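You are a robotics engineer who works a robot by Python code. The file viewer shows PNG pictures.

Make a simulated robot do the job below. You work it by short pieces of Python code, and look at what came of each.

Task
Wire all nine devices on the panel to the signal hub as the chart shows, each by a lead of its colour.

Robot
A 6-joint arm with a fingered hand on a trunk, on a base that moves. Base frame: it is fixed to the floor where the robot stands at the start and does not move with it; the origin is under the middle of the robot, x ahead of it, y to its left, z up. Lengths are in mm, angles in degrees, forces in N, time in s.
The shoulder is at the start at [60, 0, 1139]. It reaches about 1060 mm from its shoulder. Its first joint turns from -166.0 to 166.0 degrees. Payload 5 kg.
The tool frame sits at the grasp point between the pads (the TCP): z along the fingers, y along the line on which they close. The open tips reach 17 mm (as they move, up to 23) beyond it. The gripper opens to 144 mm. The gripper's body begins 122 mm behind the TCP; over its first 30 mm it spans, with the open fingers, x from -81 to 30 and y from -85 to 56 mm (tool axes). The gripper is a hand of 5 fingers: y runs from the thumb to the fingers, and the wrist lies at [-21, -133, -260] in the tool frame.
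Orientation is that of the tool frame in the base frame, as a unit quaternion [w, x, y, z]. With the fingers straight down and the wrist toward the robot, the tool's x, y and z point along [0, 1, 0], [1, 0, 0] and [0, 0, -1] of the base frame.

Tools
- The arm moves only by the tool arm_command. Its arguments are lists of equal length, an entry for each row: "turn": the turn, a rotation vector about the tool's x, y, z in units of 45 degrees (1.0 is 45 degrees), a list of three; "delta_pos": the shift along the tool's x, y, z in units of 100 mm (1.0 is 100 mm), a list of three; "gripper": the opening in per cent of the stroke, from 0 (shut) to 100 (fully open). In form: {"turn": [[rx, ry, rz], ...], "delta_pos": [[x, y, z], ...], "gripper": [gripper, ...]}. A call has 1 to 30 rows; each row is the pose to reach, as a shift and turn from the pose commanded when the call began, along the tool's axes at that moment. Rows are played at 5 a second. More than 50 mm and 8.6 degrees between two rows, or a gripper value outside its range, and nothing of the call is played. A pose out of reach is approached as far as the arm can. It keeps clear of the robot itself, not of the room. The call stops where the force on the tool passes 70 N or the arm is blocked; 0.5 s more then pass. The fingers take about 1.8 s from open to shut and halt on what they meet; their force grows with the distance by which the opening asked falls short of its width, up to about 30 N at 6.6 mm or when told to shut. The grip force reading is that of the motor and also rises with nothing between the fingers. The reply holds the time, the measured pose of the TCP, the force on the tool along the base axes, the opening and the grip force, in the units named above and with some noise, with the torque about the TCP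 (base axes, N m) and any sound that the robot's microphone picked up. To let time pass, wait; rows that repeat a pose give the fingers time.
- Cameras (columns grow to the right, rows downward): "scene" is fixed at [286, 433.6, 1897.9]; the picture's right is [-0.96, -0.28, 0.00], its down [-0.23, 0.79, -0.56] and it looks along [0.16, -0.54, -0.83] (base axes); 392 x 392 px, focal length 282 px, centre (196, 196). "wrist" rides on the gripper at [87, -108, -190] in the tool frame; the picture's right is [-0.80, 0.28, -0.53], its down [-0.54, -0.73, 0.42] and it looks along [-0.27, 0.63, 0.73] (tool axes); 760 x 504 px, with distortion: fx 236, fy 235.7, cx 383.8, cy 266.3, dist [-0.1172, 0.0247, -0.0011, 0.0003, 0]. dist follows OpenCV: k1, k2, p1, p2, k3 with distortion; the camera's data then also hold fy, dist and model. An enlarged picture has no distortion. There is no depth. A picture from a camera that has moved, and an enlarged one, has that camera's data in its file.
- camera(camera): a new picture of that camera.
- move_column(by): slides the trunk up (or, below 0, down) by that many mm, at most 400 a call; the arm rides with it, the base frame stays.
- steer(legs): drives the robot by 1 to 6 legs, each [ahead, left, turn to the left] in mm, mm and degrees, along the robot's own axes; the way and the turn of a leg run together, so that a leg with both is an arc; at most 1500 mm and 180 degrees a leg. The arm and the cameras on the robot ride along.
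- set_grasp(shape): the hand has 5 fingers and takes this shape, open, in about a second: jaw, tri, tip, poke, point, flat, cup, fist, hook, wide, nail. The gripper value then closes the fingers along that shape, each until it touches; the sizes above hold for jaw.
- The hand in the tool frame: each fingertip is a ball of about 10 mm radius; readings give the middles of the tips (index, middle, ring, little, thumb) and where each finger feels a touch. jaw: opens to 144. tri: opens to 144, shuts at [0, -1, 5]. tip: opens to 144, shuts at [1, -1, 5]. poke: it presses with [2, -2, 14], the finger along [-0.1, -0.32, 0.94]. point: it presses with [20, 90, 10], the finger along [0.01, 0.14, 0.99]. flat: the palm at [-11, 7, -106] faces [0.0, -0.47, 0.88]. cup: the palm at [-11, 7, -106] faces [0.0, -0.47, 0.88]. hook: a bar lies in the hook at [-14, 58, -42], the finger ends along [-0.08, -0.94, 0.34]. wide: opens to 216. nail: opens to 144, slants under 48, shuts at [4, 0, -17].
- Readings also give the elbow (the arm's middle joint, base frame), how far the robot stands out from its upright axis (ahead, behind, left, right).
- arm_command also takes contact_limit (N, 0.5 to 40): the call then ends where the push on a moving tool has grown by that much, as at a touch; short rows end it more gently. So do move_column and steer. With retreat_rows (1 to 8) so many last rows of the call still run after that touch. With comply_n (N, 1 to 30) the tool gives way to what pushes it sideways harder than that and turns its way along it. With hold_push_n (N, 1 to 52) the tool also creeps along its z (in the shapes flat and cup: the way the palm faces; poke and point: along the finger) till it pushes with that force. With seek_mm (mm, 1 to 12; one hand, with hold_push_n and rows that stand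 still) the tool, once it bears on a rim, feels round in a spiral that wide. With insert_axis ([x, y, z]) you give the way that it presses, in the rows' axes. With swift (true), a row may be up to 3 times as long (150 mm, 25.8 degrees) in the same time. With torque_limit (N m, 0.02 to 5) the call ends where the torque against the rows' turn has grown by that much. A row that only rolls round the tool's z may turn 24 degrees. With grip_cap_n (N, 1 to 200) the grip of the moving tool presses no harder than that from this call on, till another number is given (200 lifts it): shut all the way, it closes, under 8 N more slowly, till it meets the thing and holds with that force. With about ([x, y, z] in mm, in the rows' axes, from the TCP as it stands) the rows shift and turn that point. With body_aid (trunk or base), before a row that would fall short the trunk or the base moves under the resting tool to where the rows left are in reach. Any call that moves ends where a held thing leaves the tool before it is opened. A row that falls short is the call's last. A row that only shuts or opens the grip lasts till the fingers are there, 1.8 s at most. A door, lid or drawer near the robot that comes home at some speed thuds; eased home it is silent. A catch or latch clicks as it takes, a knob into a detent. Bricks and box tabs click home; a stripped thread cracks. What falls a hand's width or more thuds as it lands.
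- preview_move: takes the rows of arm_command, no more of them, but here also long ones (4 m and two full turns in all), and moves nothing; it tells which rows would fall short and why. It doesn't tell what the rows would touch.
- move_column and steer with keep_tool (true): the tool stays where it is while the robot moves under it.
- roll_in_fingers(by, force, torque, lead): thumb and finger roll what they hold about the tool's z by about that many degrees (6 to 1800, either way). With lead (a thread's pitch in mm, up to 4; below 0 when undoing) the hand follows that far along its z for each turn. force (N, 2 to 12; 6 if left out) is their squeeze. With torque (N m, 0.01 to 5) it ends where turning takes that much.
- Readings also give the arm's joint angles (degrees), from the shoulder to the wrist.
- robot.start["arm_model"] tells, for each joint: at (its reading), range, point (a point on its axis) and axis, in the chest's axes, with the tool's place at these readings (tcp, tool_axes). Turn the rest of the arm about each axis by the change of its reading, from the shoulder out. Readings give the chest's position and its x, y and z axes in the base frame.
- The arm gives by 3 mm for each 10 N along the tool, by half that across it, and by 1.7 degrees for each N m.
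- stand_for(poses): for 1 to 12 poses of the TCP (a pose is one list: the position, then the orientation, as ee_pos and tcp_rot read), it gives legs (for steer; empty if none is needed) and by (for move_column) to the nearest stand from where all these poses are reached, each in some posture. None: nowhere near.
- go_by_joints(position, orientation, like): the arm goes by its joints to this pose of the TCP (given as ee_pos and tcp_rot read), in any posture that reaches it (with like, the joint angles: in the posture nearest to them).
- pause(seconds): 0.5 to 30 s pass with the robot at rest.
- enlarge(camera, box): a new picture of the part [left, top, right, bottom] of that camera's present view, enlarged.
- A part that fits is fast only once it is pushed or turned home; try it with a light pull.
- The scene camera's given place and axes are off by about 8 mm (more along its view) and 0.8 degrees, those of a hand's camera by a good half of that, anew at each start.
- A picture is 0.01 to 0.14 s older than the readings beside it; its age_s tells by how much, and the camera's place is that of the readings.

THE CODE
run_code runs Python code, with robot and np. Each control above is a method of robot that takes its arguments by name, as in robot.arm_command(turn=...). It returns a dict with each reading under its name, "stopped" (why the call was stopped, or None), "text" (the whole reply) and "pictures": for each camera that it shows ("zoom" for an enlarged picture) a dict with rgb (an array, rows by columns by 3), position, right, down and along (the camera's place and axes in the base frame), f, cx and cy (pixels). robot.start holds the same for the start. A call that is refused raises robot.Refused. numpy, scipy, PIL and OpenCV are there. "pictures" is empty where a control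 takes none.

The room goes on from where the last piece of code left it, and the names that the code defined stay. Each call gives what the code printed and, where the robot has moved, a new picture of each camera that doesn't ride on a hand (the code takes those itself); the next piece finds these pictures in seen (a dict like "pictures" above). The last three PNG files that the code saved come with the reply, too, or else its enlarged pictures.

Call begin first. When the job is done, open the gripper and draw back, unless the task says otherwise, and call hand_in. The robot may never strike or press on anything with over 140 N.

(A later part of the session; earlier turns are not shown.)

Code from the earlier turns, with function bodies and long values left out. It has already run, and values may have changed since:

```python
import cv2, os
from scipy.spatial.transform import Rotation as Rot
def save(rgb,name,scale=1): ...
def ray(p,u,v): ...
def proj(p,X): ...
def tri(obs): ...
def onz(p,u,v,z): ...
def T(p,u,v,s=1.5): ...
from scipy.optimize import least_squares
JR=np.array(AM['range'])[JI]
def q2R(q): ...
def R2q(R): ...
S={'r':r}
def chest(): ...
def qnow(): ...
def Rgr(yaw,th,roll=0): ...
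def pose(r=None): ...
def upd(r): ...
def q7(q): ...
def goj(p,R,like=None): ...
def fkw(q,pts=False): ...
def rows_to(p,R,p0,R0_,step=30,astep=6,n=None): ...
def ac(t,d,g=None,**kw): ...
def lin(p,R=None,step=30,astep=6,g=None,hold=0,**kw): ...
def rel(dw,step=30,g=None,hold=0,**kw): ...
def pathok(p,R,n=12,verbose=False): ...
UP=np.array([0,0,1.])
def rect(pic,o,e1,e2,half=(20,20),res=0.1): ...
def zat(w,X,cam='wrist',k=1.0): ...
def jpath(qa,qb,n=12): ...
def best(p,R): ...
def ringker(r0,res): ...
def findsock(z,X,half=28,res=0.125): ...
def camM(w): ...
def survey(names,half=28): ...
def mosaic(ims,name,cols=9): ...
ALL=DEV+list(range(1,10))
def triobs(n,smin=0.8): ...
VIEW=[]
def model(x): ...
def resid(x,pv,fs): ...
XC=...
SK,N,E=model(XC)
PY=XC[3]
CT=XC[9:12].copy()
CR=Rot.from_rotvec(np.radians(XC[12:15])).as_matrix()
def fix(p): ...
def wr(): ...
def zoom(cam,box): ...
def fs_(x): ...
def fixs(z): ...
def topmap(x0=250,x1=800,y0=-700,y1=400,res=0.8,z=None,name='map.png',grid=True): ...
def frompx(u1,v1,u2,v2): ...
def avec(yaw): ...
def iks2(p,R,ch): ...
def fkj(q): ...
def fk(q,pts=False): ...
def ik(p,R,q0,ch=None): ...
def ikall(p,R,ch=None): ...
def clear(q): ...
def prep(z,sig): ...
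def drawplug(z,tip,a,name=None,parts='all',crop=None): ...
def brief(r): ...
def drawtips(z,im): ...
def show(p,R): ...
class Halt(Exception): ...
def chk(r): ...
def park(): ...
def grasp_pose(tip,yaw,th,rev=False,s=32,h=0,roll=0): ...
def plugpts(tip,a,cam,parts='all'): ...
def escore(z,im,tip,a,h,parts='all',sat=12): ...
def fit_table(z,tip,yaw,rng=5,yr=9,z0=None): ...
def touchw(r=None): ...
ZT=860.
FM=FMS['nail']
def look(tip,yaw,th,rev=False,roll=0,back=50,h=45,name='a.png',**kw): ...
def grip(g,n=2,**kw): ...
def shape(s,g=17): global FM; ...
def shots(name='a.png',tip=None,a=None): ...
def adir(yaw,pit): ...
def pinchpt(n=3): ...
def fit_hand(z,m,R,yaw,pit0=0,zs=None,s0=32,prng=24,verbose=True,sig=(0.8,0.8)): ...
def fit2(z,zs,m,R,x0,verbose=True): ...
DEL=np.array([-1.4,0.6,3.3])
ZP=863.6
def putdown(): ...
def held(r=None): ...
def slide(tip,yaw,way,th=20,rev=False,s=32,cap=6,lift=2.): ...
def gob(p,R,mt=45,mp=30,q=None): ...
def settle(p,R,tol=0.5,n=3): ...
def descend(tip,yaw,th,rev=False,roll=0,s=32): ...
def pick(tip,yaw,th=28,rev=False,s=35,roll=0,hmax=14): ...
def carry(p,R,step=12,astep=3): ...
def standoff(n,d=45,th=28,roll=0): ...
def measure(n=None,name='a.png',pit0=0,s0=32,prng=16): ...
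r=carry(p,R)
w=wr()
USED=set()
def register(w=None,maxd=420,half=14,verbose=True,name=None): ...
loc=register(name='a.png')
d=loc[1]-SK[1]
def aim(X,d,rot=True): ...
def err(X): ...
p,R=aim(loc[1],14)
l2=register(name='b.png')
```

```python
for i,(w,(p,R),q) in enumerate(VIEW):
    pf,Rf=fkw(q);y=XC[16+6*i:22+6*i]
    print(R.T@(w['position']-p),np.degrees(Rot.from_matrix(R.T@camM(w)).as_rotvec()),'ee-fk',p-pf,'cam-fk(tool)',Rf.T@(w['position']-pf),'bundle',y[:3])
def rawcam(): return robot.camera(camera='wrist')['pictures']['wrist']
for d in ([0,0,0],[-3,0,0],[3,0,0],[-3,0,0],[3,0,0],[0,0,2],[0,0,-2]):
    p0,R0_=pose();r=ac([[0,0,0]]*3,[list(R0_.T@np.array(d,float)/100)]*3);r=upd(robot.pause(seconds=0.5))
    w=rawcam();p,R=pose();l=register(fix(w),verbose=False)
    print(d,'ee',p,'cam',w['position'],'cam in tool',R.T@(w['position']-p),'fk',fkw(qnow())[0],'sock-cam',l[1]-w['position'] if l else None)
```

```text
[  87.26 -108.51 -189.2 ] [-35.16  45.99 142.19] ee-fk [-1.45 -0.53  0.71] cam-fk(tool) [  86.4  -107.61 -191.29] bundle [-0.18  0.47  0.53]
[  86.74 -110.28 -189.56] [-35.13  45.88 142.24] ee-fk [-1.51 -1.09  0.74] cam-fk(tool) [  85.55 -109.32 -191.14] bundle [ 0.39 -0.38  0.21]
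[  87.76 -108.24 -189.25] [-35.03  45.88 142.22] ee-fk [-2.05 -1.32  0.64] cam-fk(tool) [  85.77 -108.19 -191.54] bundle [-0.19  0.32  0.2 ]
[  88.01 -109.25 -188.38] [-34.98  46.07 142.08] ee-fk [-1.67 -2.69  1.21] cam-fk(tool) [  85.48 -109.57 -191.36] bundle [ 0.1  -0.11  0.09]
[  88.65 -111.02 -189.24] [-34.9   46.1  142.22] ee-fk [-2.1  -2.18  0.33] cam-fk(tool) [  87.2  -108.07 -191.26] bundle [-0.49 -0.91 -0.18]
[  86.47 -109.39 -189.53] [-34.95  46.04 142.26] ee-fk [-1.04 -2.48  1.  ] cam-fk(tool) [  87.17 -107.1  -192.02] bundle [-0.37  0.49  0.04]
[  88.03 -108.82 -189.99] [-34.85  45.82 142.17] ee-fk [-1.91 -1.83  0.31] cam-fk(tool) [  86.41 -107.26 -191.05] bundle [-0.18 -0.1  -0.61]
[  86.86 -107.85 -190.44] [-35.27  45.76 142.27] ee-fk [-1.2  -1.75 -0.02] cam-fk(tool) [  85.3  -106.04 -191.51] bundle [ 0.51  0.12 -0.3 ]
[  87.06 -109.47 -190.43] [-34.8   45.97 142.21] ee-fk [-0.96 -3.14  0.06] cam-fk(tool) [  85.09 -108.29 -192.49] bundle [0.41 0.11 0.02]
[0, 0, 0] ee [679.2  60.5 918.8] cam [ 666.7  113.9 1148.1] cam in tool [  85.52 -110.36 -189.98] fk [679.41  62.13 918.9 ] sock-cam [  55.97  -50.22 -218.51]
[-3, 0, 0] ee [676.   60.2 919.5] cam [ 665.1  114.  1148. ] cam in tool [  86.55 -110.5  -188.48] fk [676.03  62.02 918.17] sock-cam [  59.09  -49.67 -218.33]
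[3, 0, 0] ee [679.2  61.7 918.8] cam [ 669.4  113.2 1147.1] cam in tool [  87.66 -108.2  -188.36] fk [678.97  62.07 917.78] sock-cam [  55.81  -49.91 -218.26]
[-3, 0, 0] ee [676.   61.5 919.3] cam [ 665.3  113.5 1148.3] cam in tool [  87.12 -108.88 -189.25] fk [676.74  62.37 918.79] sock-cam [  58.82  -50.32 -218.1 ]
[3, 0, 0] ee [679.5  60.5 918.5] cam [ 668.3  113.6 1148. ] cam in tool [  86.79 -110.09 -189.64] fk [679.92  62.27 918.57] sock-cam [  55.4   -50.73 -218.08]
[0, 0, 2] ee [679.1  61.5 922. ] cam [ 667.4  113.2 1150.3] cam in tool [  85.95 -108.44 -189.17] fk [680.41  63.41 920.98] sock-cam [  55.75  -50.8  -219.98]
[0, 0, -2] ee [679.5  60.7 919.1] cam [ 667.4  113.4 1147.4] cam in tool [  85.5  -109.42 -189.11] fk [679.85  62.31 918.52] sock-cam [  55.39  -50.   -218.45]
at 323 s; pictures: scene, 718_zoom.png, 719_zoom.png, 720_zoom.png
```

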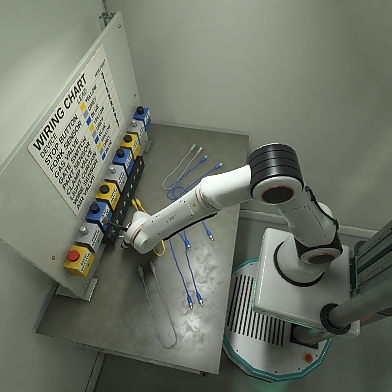

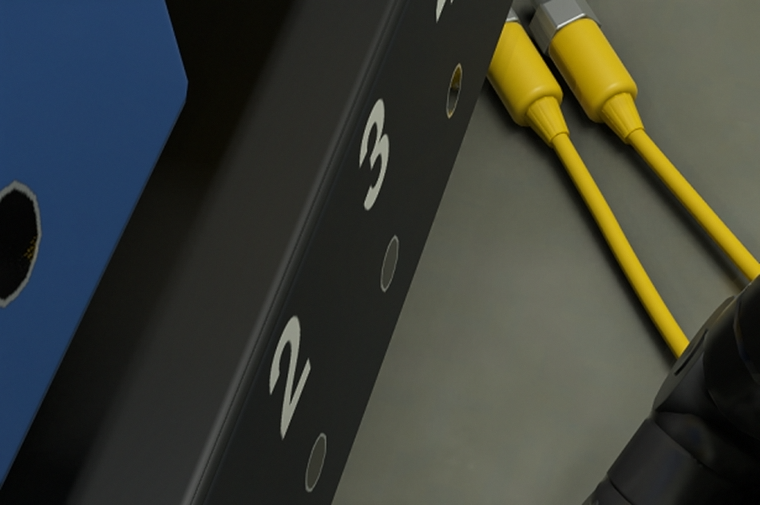

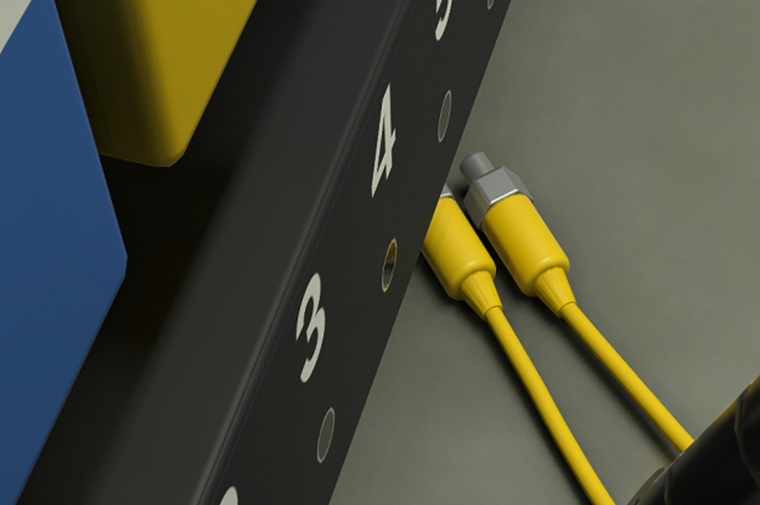

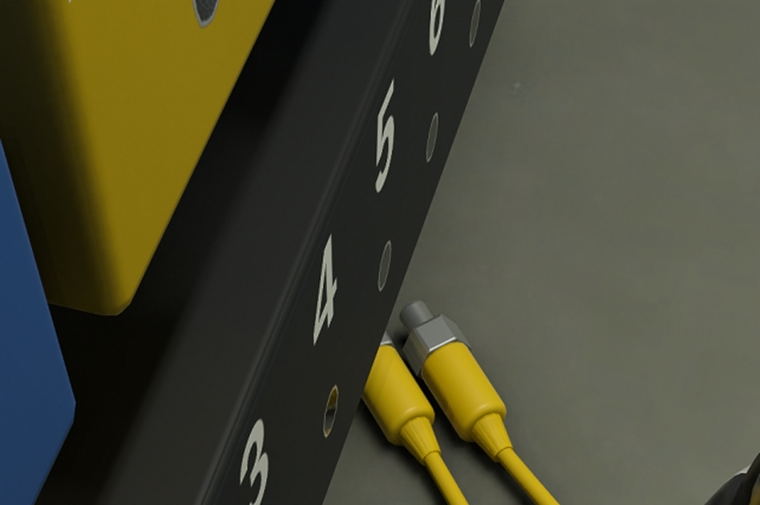

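```python
RTC=Rot.from_matrix(np.array([R.T@camM(w) for w,(p,R),q in VIEW])).mean().as_matrix()
PTC=np.array([87,-109.1,-189.4])+RTC@CT;RTC=RTC@CR
def campose(w):
    R=camM(w)@RTC.T;return w['position']-R@PTC,R
def measure(n=None,name='a.png',s0=None,prng=12,refit=True):
    mt=pinchpt(3 if refit else 1)
    if mt is None: raise Halt('no touch')
    w=wr();p,R=campose(w);z=zat(w,p+R@(mt+np.array([18,0,10])))
    if refit:
        ah=R@S.get('ah',np.array([np.cos(.45),0,np.sin(.45)]))
        tip,a,x=fit_hand(z,p+R@(mt+DEL),R,np.degrees(np.arctan2(ah[1],ah[0])),pit0=np.degrees(np.arcsin(ah[2])),s0=s0 or S.get('s',33),prng=prng)
        S['th']=R.T@(tip-p);S['ah']=R.T@a;S['s']=x[0];print('pinch',mt,'tip tool',S['th'],'axis tool',S['ah'])
    tip=p+R@S['th'];a=R@S['ah'];S['z']=z
    im=drawplug(z,tip,a,parts='h');e=None
    if n is not None:
        loc=register(w)
        if loc is not None:
            S['off']=S['off']+0.5*(loc[n]-SK[n]-S['off']);d=tip-loc[n]
            e=np.array([d@N,d@E,d[2],np.degrees(a@E),np.degrees(a[2])]);print('tip-socket (in,right,up,yaw,pitch)',e);S['loc']=loc
            for ph in np.linspace(0,6.28,30):
                u=2*proj(z,loc[n]+4.3*(E*np.cos(ph)+UP*np.sin(ph)))+.5;cv2.circle(im,(int(u[0]),int(u[1])),1,(0,255,0),-1)
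    save(im[150:860,200:1320],name,0.8);S['e']=e;return e
def step(dN=0,dE=0,dU=0,dyaw=0,dpit=0,hold=2,st=6,n=None,**kw):
    "relative move of the plug's tip in panel axes; dyaw turns the tip to the right, dpit up"
    p,R=pose();Rw=Rot.from_rotvec(np.radians(-dyaw*UP+dpit*E)).as_matrix()
    tipw=p+R@S.get('th',np.zeros(3));p2=tipw+Rw@(p-tipw)+N*dN+E*dE+UP*dU
    t,d=rows_to(p2,Rw@R,p,R,st,2,n);t+=[t[-1]]*hold;d+=[d[-1]]*hold
    return ac(t,d,**kw)
e=measure(1,s0=34)
chk(step(-8-e[0],-e[1],-e[2],-e[3],-e[4]))
e=measure(1,'b.png')
```

```text
hand fit [34.35 -0.24  0.11  5.88  4.78] score 0.48 skew -5.6 alts [(np.float64(0.47), np.float64(7.4)), (np.float64(0.46), np.float64(2.8)), (np.float64(0.45), np.float64(1.9))]
pinch [  1.83  -1.42 -12.58] tip tool [31.76 -4.39  4.4 ] axis tool [ 0.91 -0.1   0.4 ]
register ['fork', 'gas', 'gate', 'part', 1, 4] shift [-0.78 -0.07 -1.16] rot [-0.    0.08  0.01] sd [0.1 0.1 0.1] res 0.04
tip-socket (in,right,up,yaw,pitch) [-14.45  -1.07   0.68  -1.43   4.77]
hand fit [33.97  0.14 -0.16  3.27 -2.42] score 0.53 skew -3.6 alts [(np.float64(0.52), np.float64(-4.6)), (np.float64(0.48), np.float64(1.6)), (np.float64(0.47), np.float64(-1.9))]
pinch [  2.18  -1.58 -11.97] tip tool [31.2  -3.    6.31] axis tool [ 0.9  -0.06  0.44]
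register: too few ['fork', 'gas']
at 330 s; pictures: scene, a.png, b.png
```

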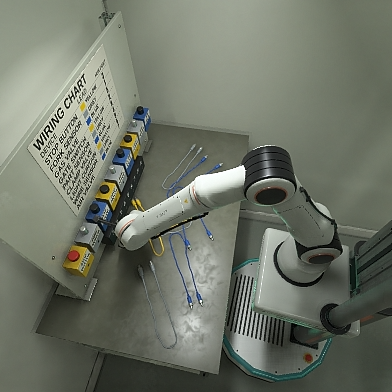

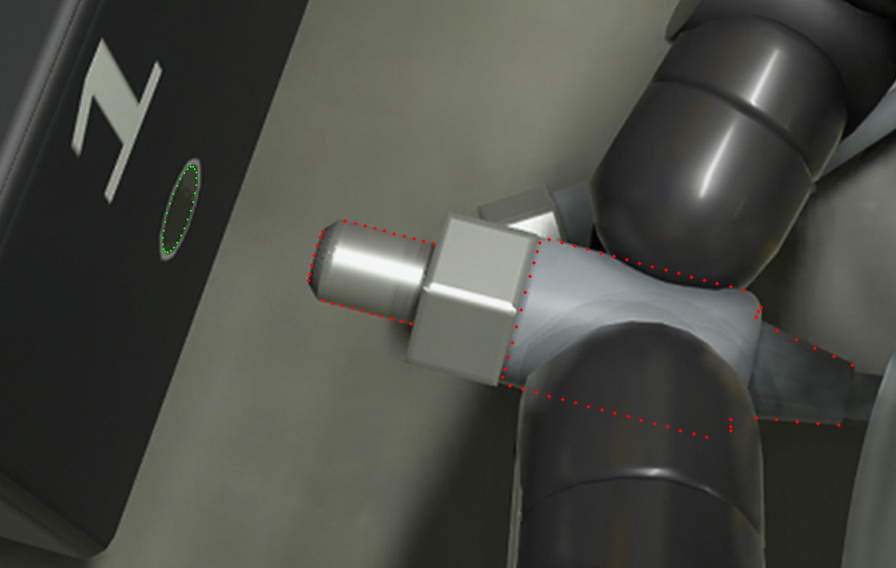

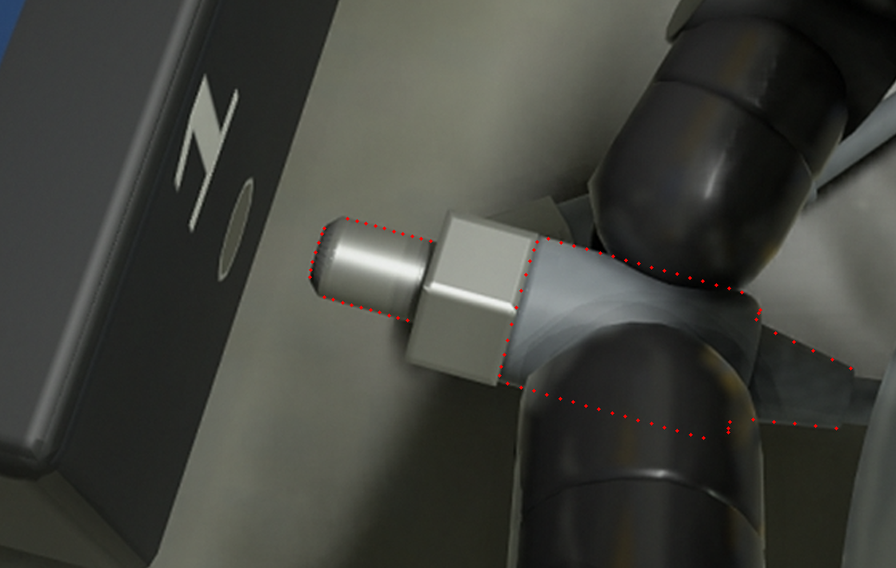

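```python
MT0=np.array([3.3,-1.25,-13.9])
chk(step(dpit=2.4))
r=upd(robot.pause(seconds=1));p0,_=pose();f0=np.array(r['mean force']);print(clear(qnow()))
r=step(dN=17,st=1.0,hold=1,contact_limit=3);p1,_=pose();brief(r);print('moved',(p1-p0)@N,(p1-p0)@E,(p1-p0)[2])
e=measure(None,'a.png',refit=False)
```

```text
(61, 27, 625)
STOPPED: stopped in row 16: the force on the tool changed by as much as was asked; the commanded pose now lies on the row's line, as far along as the tool got
{'ee_pos': [697.2, 63.5, 920.1], 'contact_force': [-0.6, -0.6, -0.2], 'mean force': None, 'gripper_width': 4.3, 'gripper_force': 30.1, 'touch': [[3.4, 5.1, -8.1], None, None, None, [3.7, -7.9, -10.9]]} tips [4.4, 12.3, -14.7] [3.3, -14.5, -18.0] []
moved 12.08789459083096 -0.6654354671639168 -0.10000000000002274
at 336 s; pictures: scene, a.png
```

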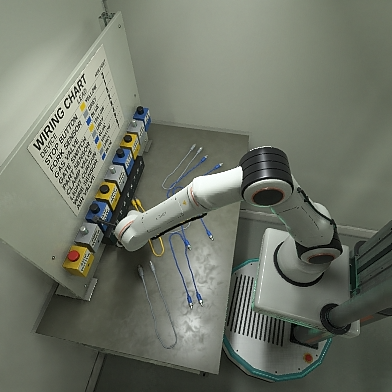

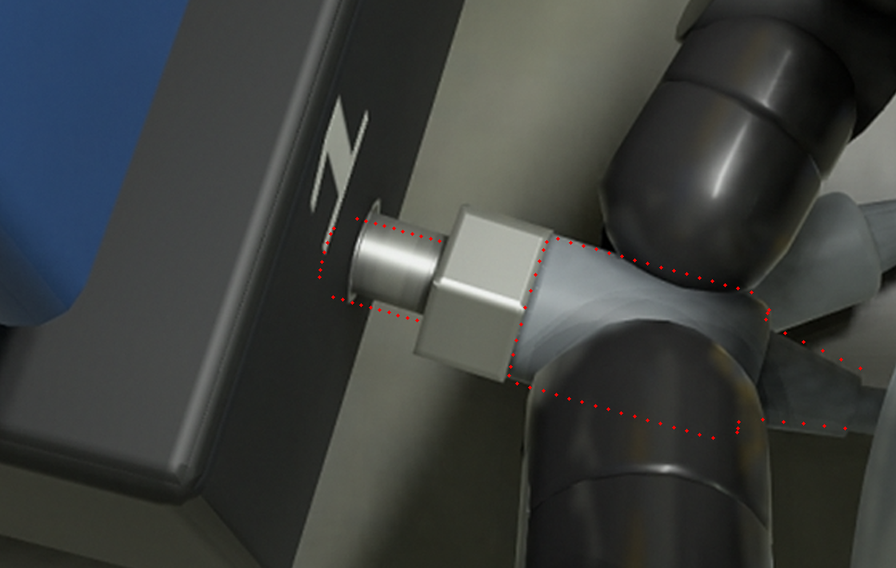

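```python
def pf(r):
    f=np.array(r.get('mean force') or r['contact_force']);return np.array([-f@N,f@E,f[2]])
def heard(r): return [l for l in r['text'].split('\n') if l.startswith('heard')]
for i in range(7):
    r=step(dN=1.5,st=0.75,hold=2);print(round((pose()[0]-p0)@N,1),pf(r),r['torque'],r['gripper_width'],r['gripper_force'],heard(r),r.get('touch'))
    if pf(r)[0]>14 or r['stopped']: break
e=measure(None,'a.png',refit=False)
```

```text
13.2 [ 1.76  2.25 -0.54] [-0.08, 0.0, 0.03] 3.6 27.7 [] [[-1.7, 4.9, -6.6], None, None, None, [0.1, -7.3, -8.7]]
13.1 [ 3.34 -1.58  0.25] [-0.03, -0.04, 0.06] 4.1 29.7 [] [[-1.2, 4.8, -8.0], None, None, None, [-0.1, -7.4, -9.8]]
13.6 [ 6.24 -1.42  0.05] [-0.02, -0.08, 0.04] 4.1 29.5 [] [[-0.9, 5.3, -7.9], None, None, None, [0.6, -7.7, -8.7]]
14.9 [ 7.58 -1.67 -0.29] [-0.02, -0.11, 0.06] 4.1 30.3 [] [[-0.3, 4.9, -8.6], None, None, None, [-0.1, -8.2, -9.8]]
15.1 [ 8.84 -2.65  0.08] [-0.01, -0.11, 0.1] 4.2 30.2 [] [[0.5, 5.3, -7.9], None, None, None, [0.0, -7.1, -9.3]]
16.3 [12.05 -2.96  1.14] [0.02, -0.12, 0.09] 4.2 30.0 [] [[-0.3, 4.9, -7.8], None, None, None, [1.3, -8.4, -9.1]]
16.1 [12.84 -2.78 -0.32] [-0.04, -0.09, 0.01] 4.3 29.9 [] [[0.9, 4.7, -7.4], None, None, None, [0.9, -8.0, -9.9]]
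at 344 s; pictures: scene, a.png
```

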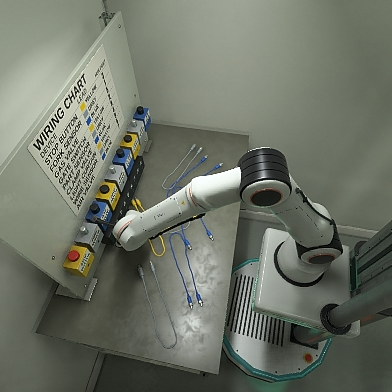

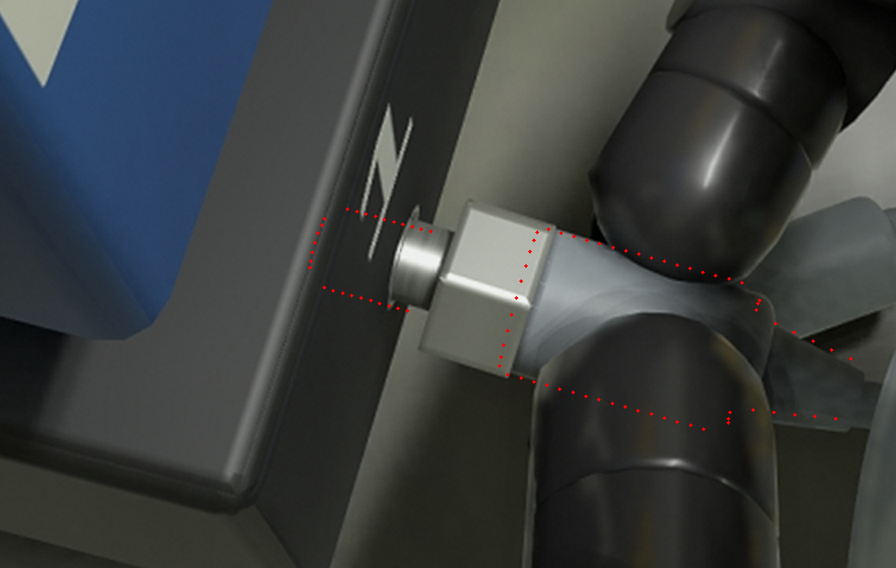

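```python
r=step(dE=-0.6,hold=3);print(pf(r),heard(r))
for i in range(8):
    f=pf(r)
    r=step(dN=1.5,dE=np.clip(0.12*f[1],-.4,.4),dU=np.clip(0.12*f[2],-.4,.4),st=0.75,hold=2);print(round((pose()[0]-p0)@N,1),pf(r),r['torque'],r['gripper_width'],r['gripper_force'],heard(r),r.get('touch'))
    if pf(r)[0]>24 or r['stopped'] or heard(r): break
e=measure(None,'a.png',refit=False)
```

```text
[13.54 -1.78 -0.78] []
17.8 [16.39 -1.07  1.14] [-0.01, -0.11, 0.07] 4.9 30.0 [] [[-0.4, 5.2, -8.7], None, None, None, [0.2, -6.7, -10.6]]
20.4 [ 9.92  0.1  -0.14] [-0.03, -0.12, -0.01] 4.2 30.6 ['heard: snap'] [[0.6, 6.3, -10.2], None, None, None, [0.5, -7.0, -9.4]]
at 347 s; pictures: scene, a.png
```

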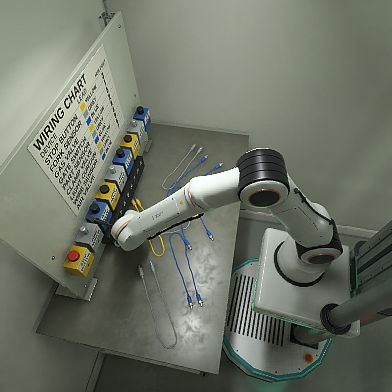

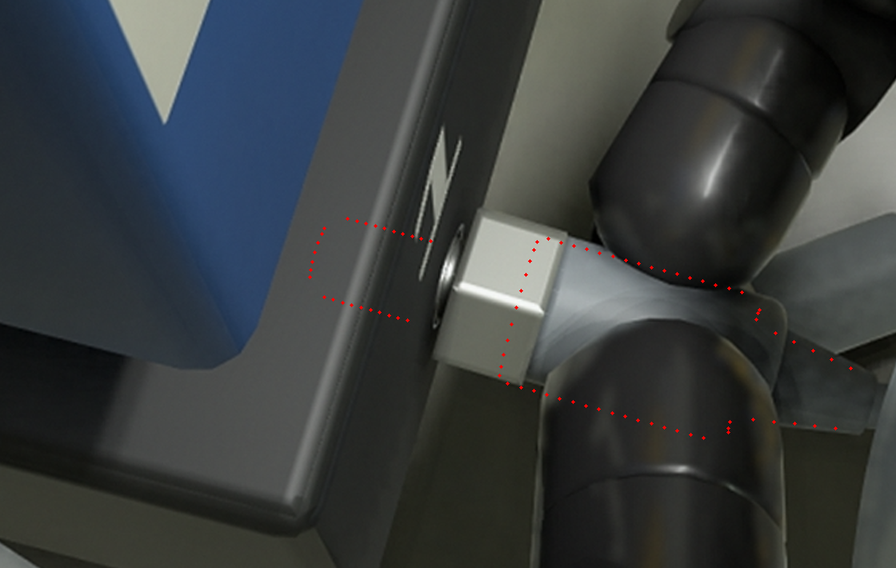

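```python
for i in range(3):
    r=step(dN=1.5,st=0.75,hold=2);print(round((pose()[0]-p0)@N,1),pf(r),heard(r))
    if pf(r)[0]>16: break
measure(None,'a.png',refit=False)
for i in range(10):
    r=step(dN=-1.5,st=0.75,hold=2);print(round((pose()[0]-p0)@N,1),pf(r),heard(r))
    if pf(r)[0]<-3.5: break
measure(None,'b.png',refit=False)
```

```text
22.2 [12.17 -0.65  1.41] []
22.7 [15.39 -1.08  1.66] []
23.6 [18.02 -0.86  1.78] []
23.6 [14.77 -1.13  2.83] []
23.4 [8.69 0.02 0.19] []
23.4 [6.1  0.18 1.95] []
23.1 [ 2.91  2.07 -0.51] []
21.6 [ 1.48  1.44 -0.01] []
21.4 [-2.33  1.73 -0.57] []
21.3 [-7.11  2.05  0.28] []
at 358 s; pictures: scene, a.png, b.png
```

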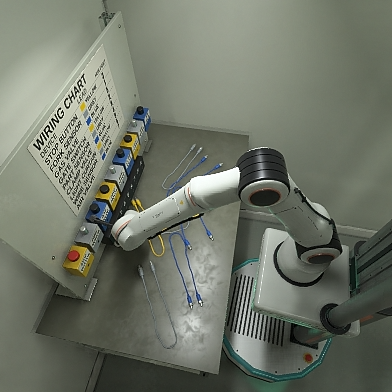

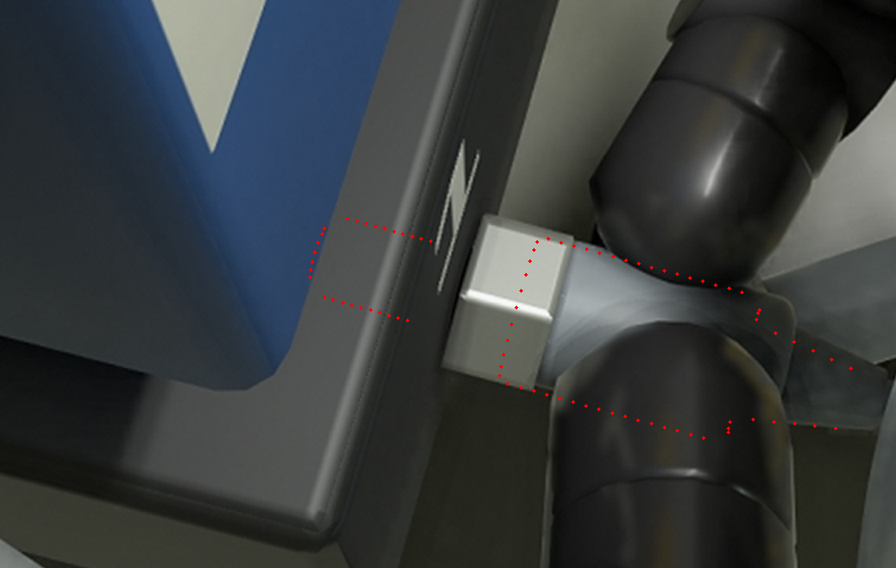

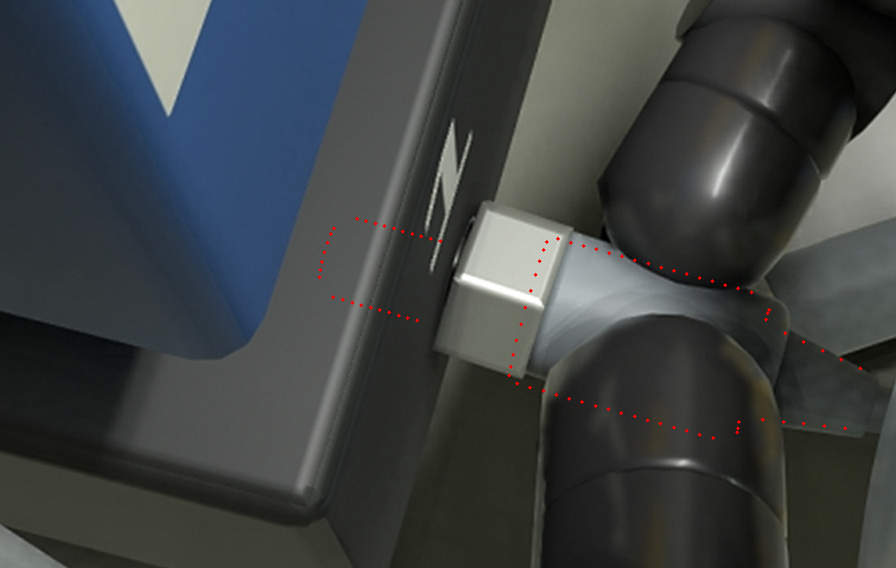

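```python
def pushto(F,maxn=10):
    r=S['r']
    for i in range(maxn):
        f=pf(r)[0]
        if abs(F-f)<2 : break
        r=step(dN=float(np.clip((F-f)*0.35,-3,3)),st=1,hold=2)
    return r
r=pushto(13);print(pf(r));r=pushto(1);print(pf(r))
def release(g=17):
    r=grip(g);p,R=pose();upv=-R[:,2]-N*(-R[:,2]@N);upv/=np.linalg.norm(upv)
    chk(rel(upv*14-N*3,step=4,contact_limit=5));chk(rel(upv*25-N*15,step=10,contact_limit=5))
release();USED.add(1)
w=wr();z=zat(w,SK[1]-N*15);save(z['rgb'],'a.png')
chk(rel([-40,0,60]));park();topmap()
```

```text
[12.61  1.52  1.8 ]
[1.66 1.   1.04]
via [ 516.87 -460.82 1590.54]
at 379 s; pictures: scene, a.png, map.png
```

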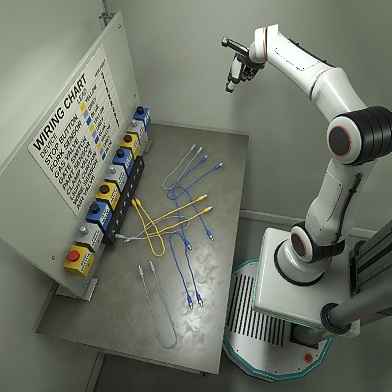

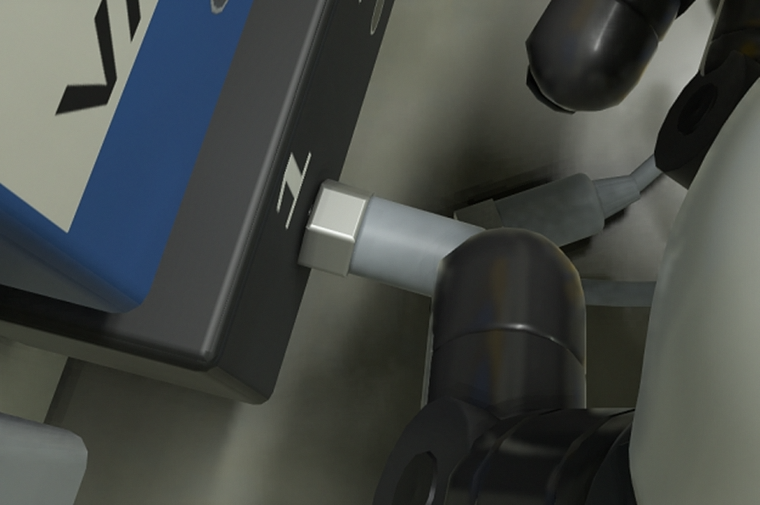

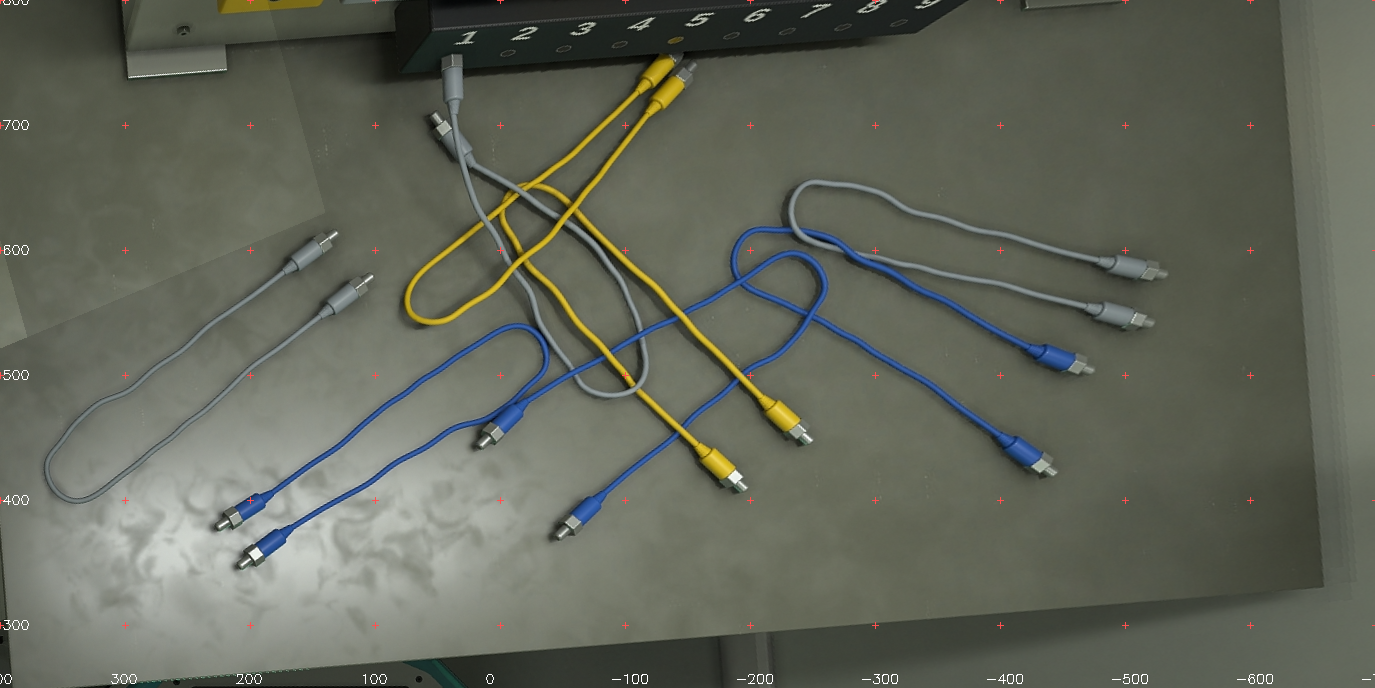

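```python
def park():
    p,R=pose()
    if (p+R@FM)[2]<1030: chk(rel([-20,0,1030-(p+R@FM)[2]],step=30))
    q0=qnow();cands=[]
    for q1 in (75,65,55,45,35):
        for q2,q3 in ((-10,105),(-20,110),(0,95),(-25,100),(-10,90)):
            for k in (1,0.7,0.4):
                q=np.r_[q1,q2,q3,q0[3],q0[4]*k,q0[5]];pp,RR=fkw(q);c=clear(q)
                if min(c)>70 and pp[2]>1120 and pp[2]<1450 and pp[0]>150: cands.append((pp[1]+0.3*abs(pp[2]-1250)+100*(1-k),tuple(q)))
    for _,q in sorted(cands):
        q=np.array(q);c=jpath(q0,q,14)
        if (c>=np.minimum([60,35,40],np.array(clear(q0))-3)).all():
            pp,RR=fkw(q);return chk(goj(pp,RR,q))
    return chk(gob((440,-520,1230),Rgr(5,20)))
def goto(p,R,up=60,qref=None):
    "free-air move to p by way of a point above it"
    p0,R0_=pose();e,j,q=pathok(p+UP*up*(np.linalg.norm(p-p0)>80),R)
    if np.linalg.norm(p-p0)<=80 and e<0.5 and j<8: return chk(lin(p,R,hold=1))
    if (p0+R0_@FM)[2]<960: chk(rel([0,0,965-(p0+R0_@FM)[2]]))
    for qg in sorted(ikall(*(qref or (p,R))),key=lambda s:np.abs(s-qnow()).max()+0.2*np.abs(s-qnow()).sum()+3*max(0,12-np.min([s-JR[:,0],JR[:,1]-s]))):
        q1,e1=ik(p,R,qg);q2,e2=ik(p+UP*up,R,q1)
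        if e1<0.5 and e2<0.5 and gob(p+UP*up,R,q=q2): chk(S['r']);return chk(lin(p,R,hold=1))
    raise Halt('no way')
def sweep(path,yaw,th=25,roll=2,up=60,lift=50,stepmm=8):
    R=Rgr(yaw,th,roll);P_=[np.array([x,y,ZT+13])-R@FM for x,y in path]
    q=None
    for p in P_:
        s_=ikall(p,R)
        if not s_ or clear(s_[0])[1]<6: raise Halt(f'bad point {p} {show(p,R)}')
    goto(P_[0]+UP*35,R,up,(P_[0],R));r=lin(P_[0]+UP*10,R,step=8,contact_limit=4)
    if not r['stopped']: r=lin(P_[0]-UP*5,R,step=1.7,contact_limit=3)
    h=(pose()[0]+R@FM)[2]-ZT;print('down at',round(h,1),r.get('touch'))
    if h>17.5: rel([0,0,40]);raise Halt('landed on something')
    r=rel([0,0,0.7])
    for a,b in zip(P_[:-1],P_[1:]):
        r=rel(b-a,step=stepmm,contact_limit=10);print(r['ee_pos'],r['contact_force'])
        if r['stopped']: break
    d=(P_[-2]-P_[-1]);d/=np.linalg.norm(d)
    chk(rel(d*6+UP*3,step=4));chk(rel([0,0,lift],step=15))
shape('tip',0);grip(0,3,grip_cap_n=5)
sweep([(700,-55),(660,-110),(620,-160)],PY,28)
w=wr();save(w['rgb'],'a.png',1.5)
park();topmap(400,800,-300,250,0.5)
```

```text
STOPPED: stopped in row 10: the force on the tool changed by as much as was asked; the commanded pose now lies on the row's line, as far along as the tool got
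down at 14.5 None
[657.4, -111.9, 879.2] [0.3, 0.4, 0.5]
[617.4, -158.3, 879.2] [0.4, -0.1, 0.3]
at 409 s; pictures: scene, a.png, map.png
```

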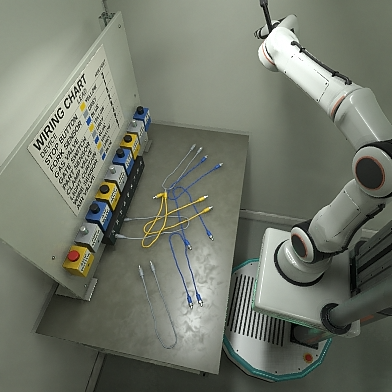

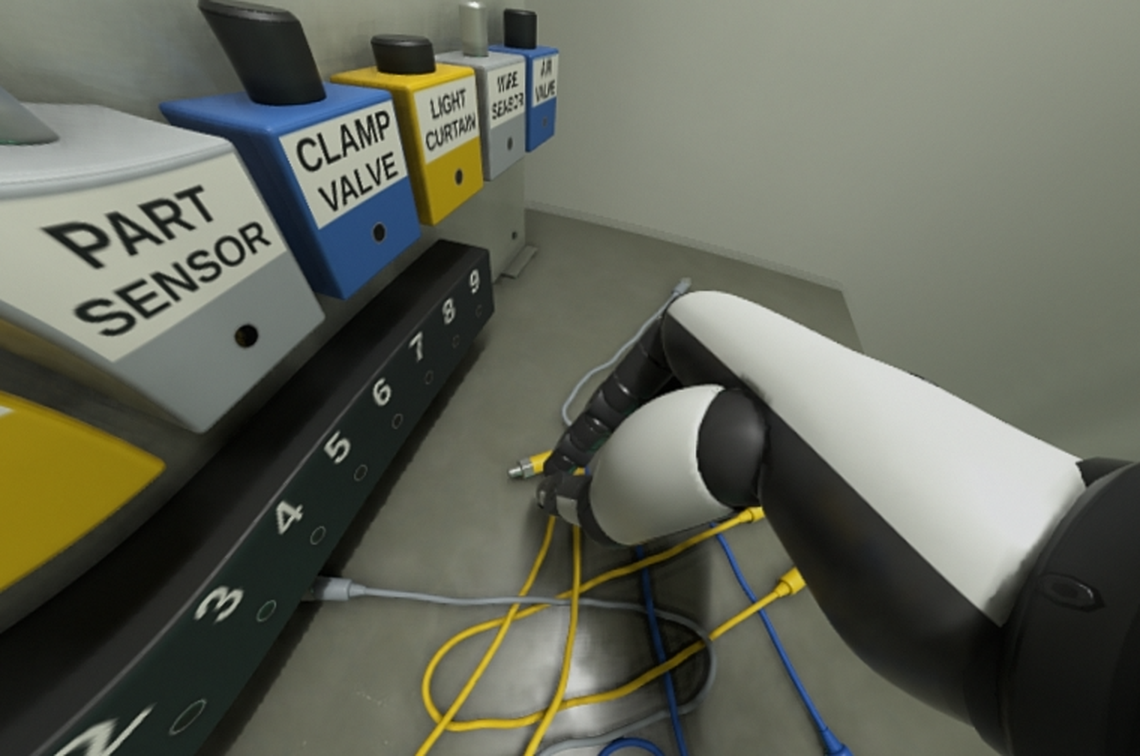

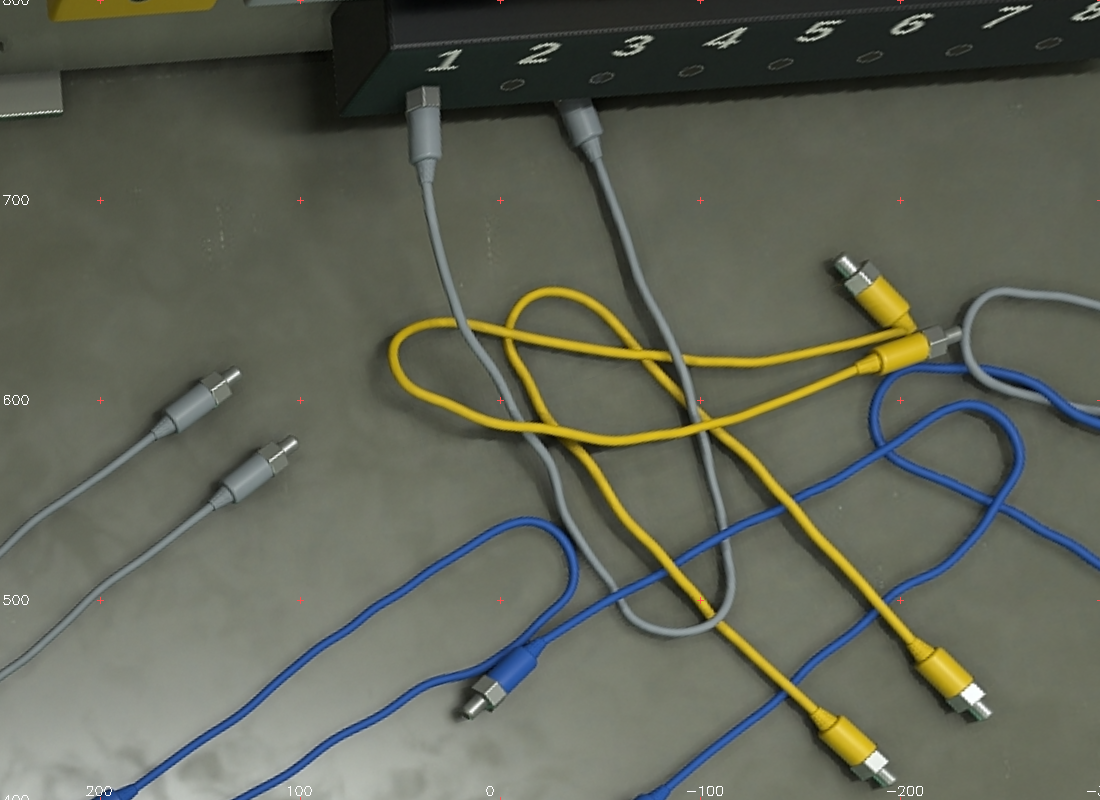

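```python
sweep([(694,-28),(678,-75),(660,-112)],28,28)
park();topmap(400,800,-300,250,0.5)
```

```text
STOPPED: stopped in row 8: the force on the tool changed by as much as was asked; the commanded pose now lies on the row's line, as far along as the tool got
down at 13.5 None
[676.0, -77.2, 879.8] [-0.9, 0.0, 0.9]
[673.9, -82.3, 879.3] [1.1, -0.5, 0.2]
at 434 s; pictures: scene, map.png
```

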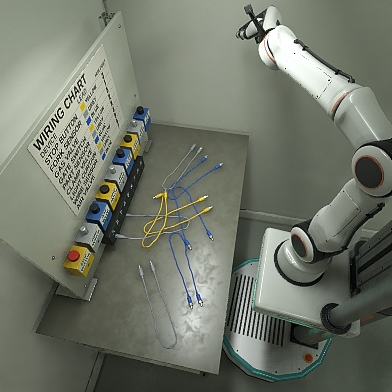

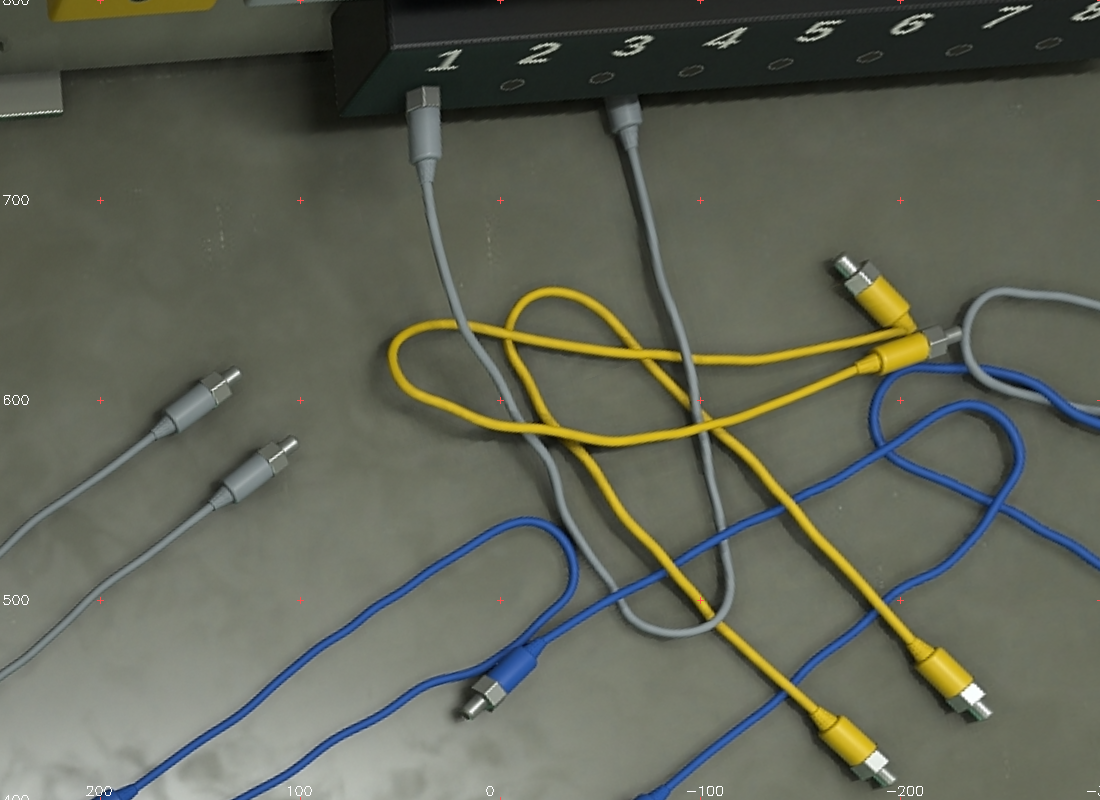

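```python
STD=('clock','ee_pos','tcp_rot','contact_force','mean force','torque','gripper_','shape','fingertips','touch','joint angles','elbow','joints allow','trunk travel','robot x','stands out','chest','heard','stopped in row')
def upd(r):
    S['r']=r
    if r.get('stopped'): print('STOPPED:',r['stopped'][:90])
    for l in r['text'].split('\n'):
        if l and not l.startswith(STD): print('NOTE:',l[:300])
        if l.startswith('heard') and 'thud' in l: print(l)
    return r
shape('nail',10)
c=np.array([702,-70,ZP]);yaw=12
p,R=grasp_pose(c,yaw,28,s=0);print(show(p,R))
goto(p+UP*45-avec(yaw)*40,R,qref=(p,R))
w=wr();z=zat(w,c+avec(yaw)*20,k=1.3);im=z['rgb'].copy()
for s_ in range(-20,61,10):
    u=proj(z,c+avec(yaw)*s_);cv2.circle(im,(int(u[0]),int(u[1])),3 if s_ else 6,(255,0,0),-1)
save(im,'a.png',1.5)
```

```text
[([-4, 35, 114, 97, -38, 4], (19, 504)), ([-4, 35, 114, -103, 38, 165], (19, 504))]
at 446 s; pictures: scene, a.png
```

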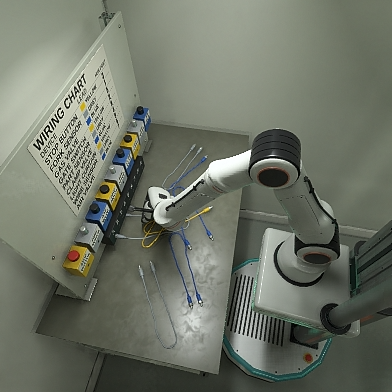

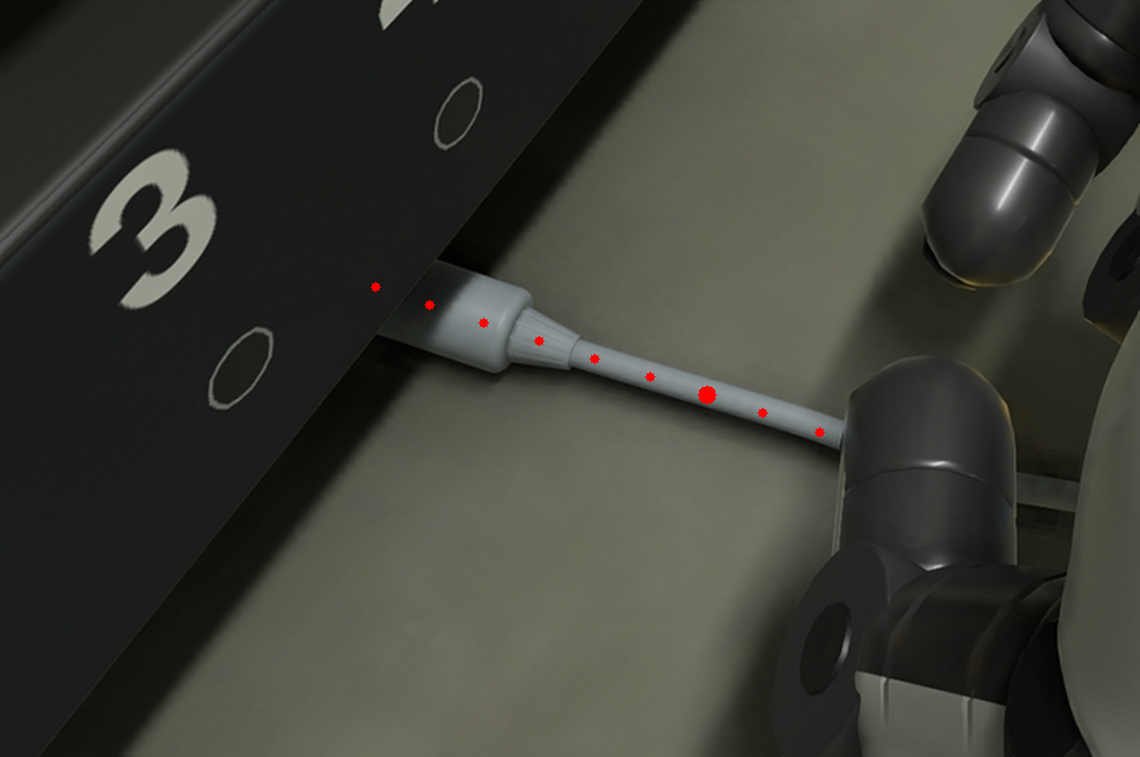

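```python
r=descend(c+avec(yaw)*3,yaw,28,s=0)
r=rel([0,0,-0.7],step=1.5,hold=1)
r=grip(0,6,grip_cap_n=10,hold_push_n=3);brief(r)
r=rel([0,0,4],step=2,hold=1);brief(r);shots('a.png')
r=rel([-35,-8,0],step=6,hold=1,contact_limit=8);brief(r)
r=rel([-35,-10,0],step=6,hold=1,contact_limit=8);brief(r);shots('b.png')
```

```text
STOPPED: stopped in row 12: the force on the tool changed by as much as was asked; the commanded po
tips above table 11.7 xy err [-0.58 -0.9 ] touch [None, None, None, None, [-3.1, -16.3, -6.8]] [None, [700.2, -54.5, 859.8]] [-0.1, 0.8, 2.1]
{'ee_pos': [709.3, -68.9, 854.9], 'contact_force': [0.0, 1.1, 2.5], 'mean force': [-0.44, 0.72, 2.9], 'gripper_width': 0.0, 'gripper_force': 10.2, 'touch': [None, None, None, None, [-3.6, -12.4, -7.1]]} tips [4.6, 6.6, -14.9] [4.1, -10.6, -18.1] []
{'ee_pos': [711.3, -68.0, 857.2], 'contact_force': [0.1, -0.5, -1.2], 'mean force': None, 'gripper_width': 0.0, 'gripper_force': 4.3, 'touch': None} tips [5.5, 8.3, -15.2] [3.9, -10.7, -16.8] []
{'ee_pos': [675.3, -78.7, 858.2], 'contact_force': [-0.3, 1.3, -0.8], 'mean force': None, 'gripper_width': 0.0, 'gripper_force': 4.5, 'touch': None} tips [5.5, 8.3, -15.2] [3.9, -10.7, -16.8] []
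{'ee_pos': [641.3, -85.6, 860.1], 'contact_force': [0.2, -0.2, 0.0], 'mean force': None, 'gripper_width': 0.0, 'gripper_force': 4.2, 'touch': None} tips [5.5, 8.3, -15.2] [3.9, -10.7, -16.8] []
at 459 s; pictures: scene, a.png, b.png
```

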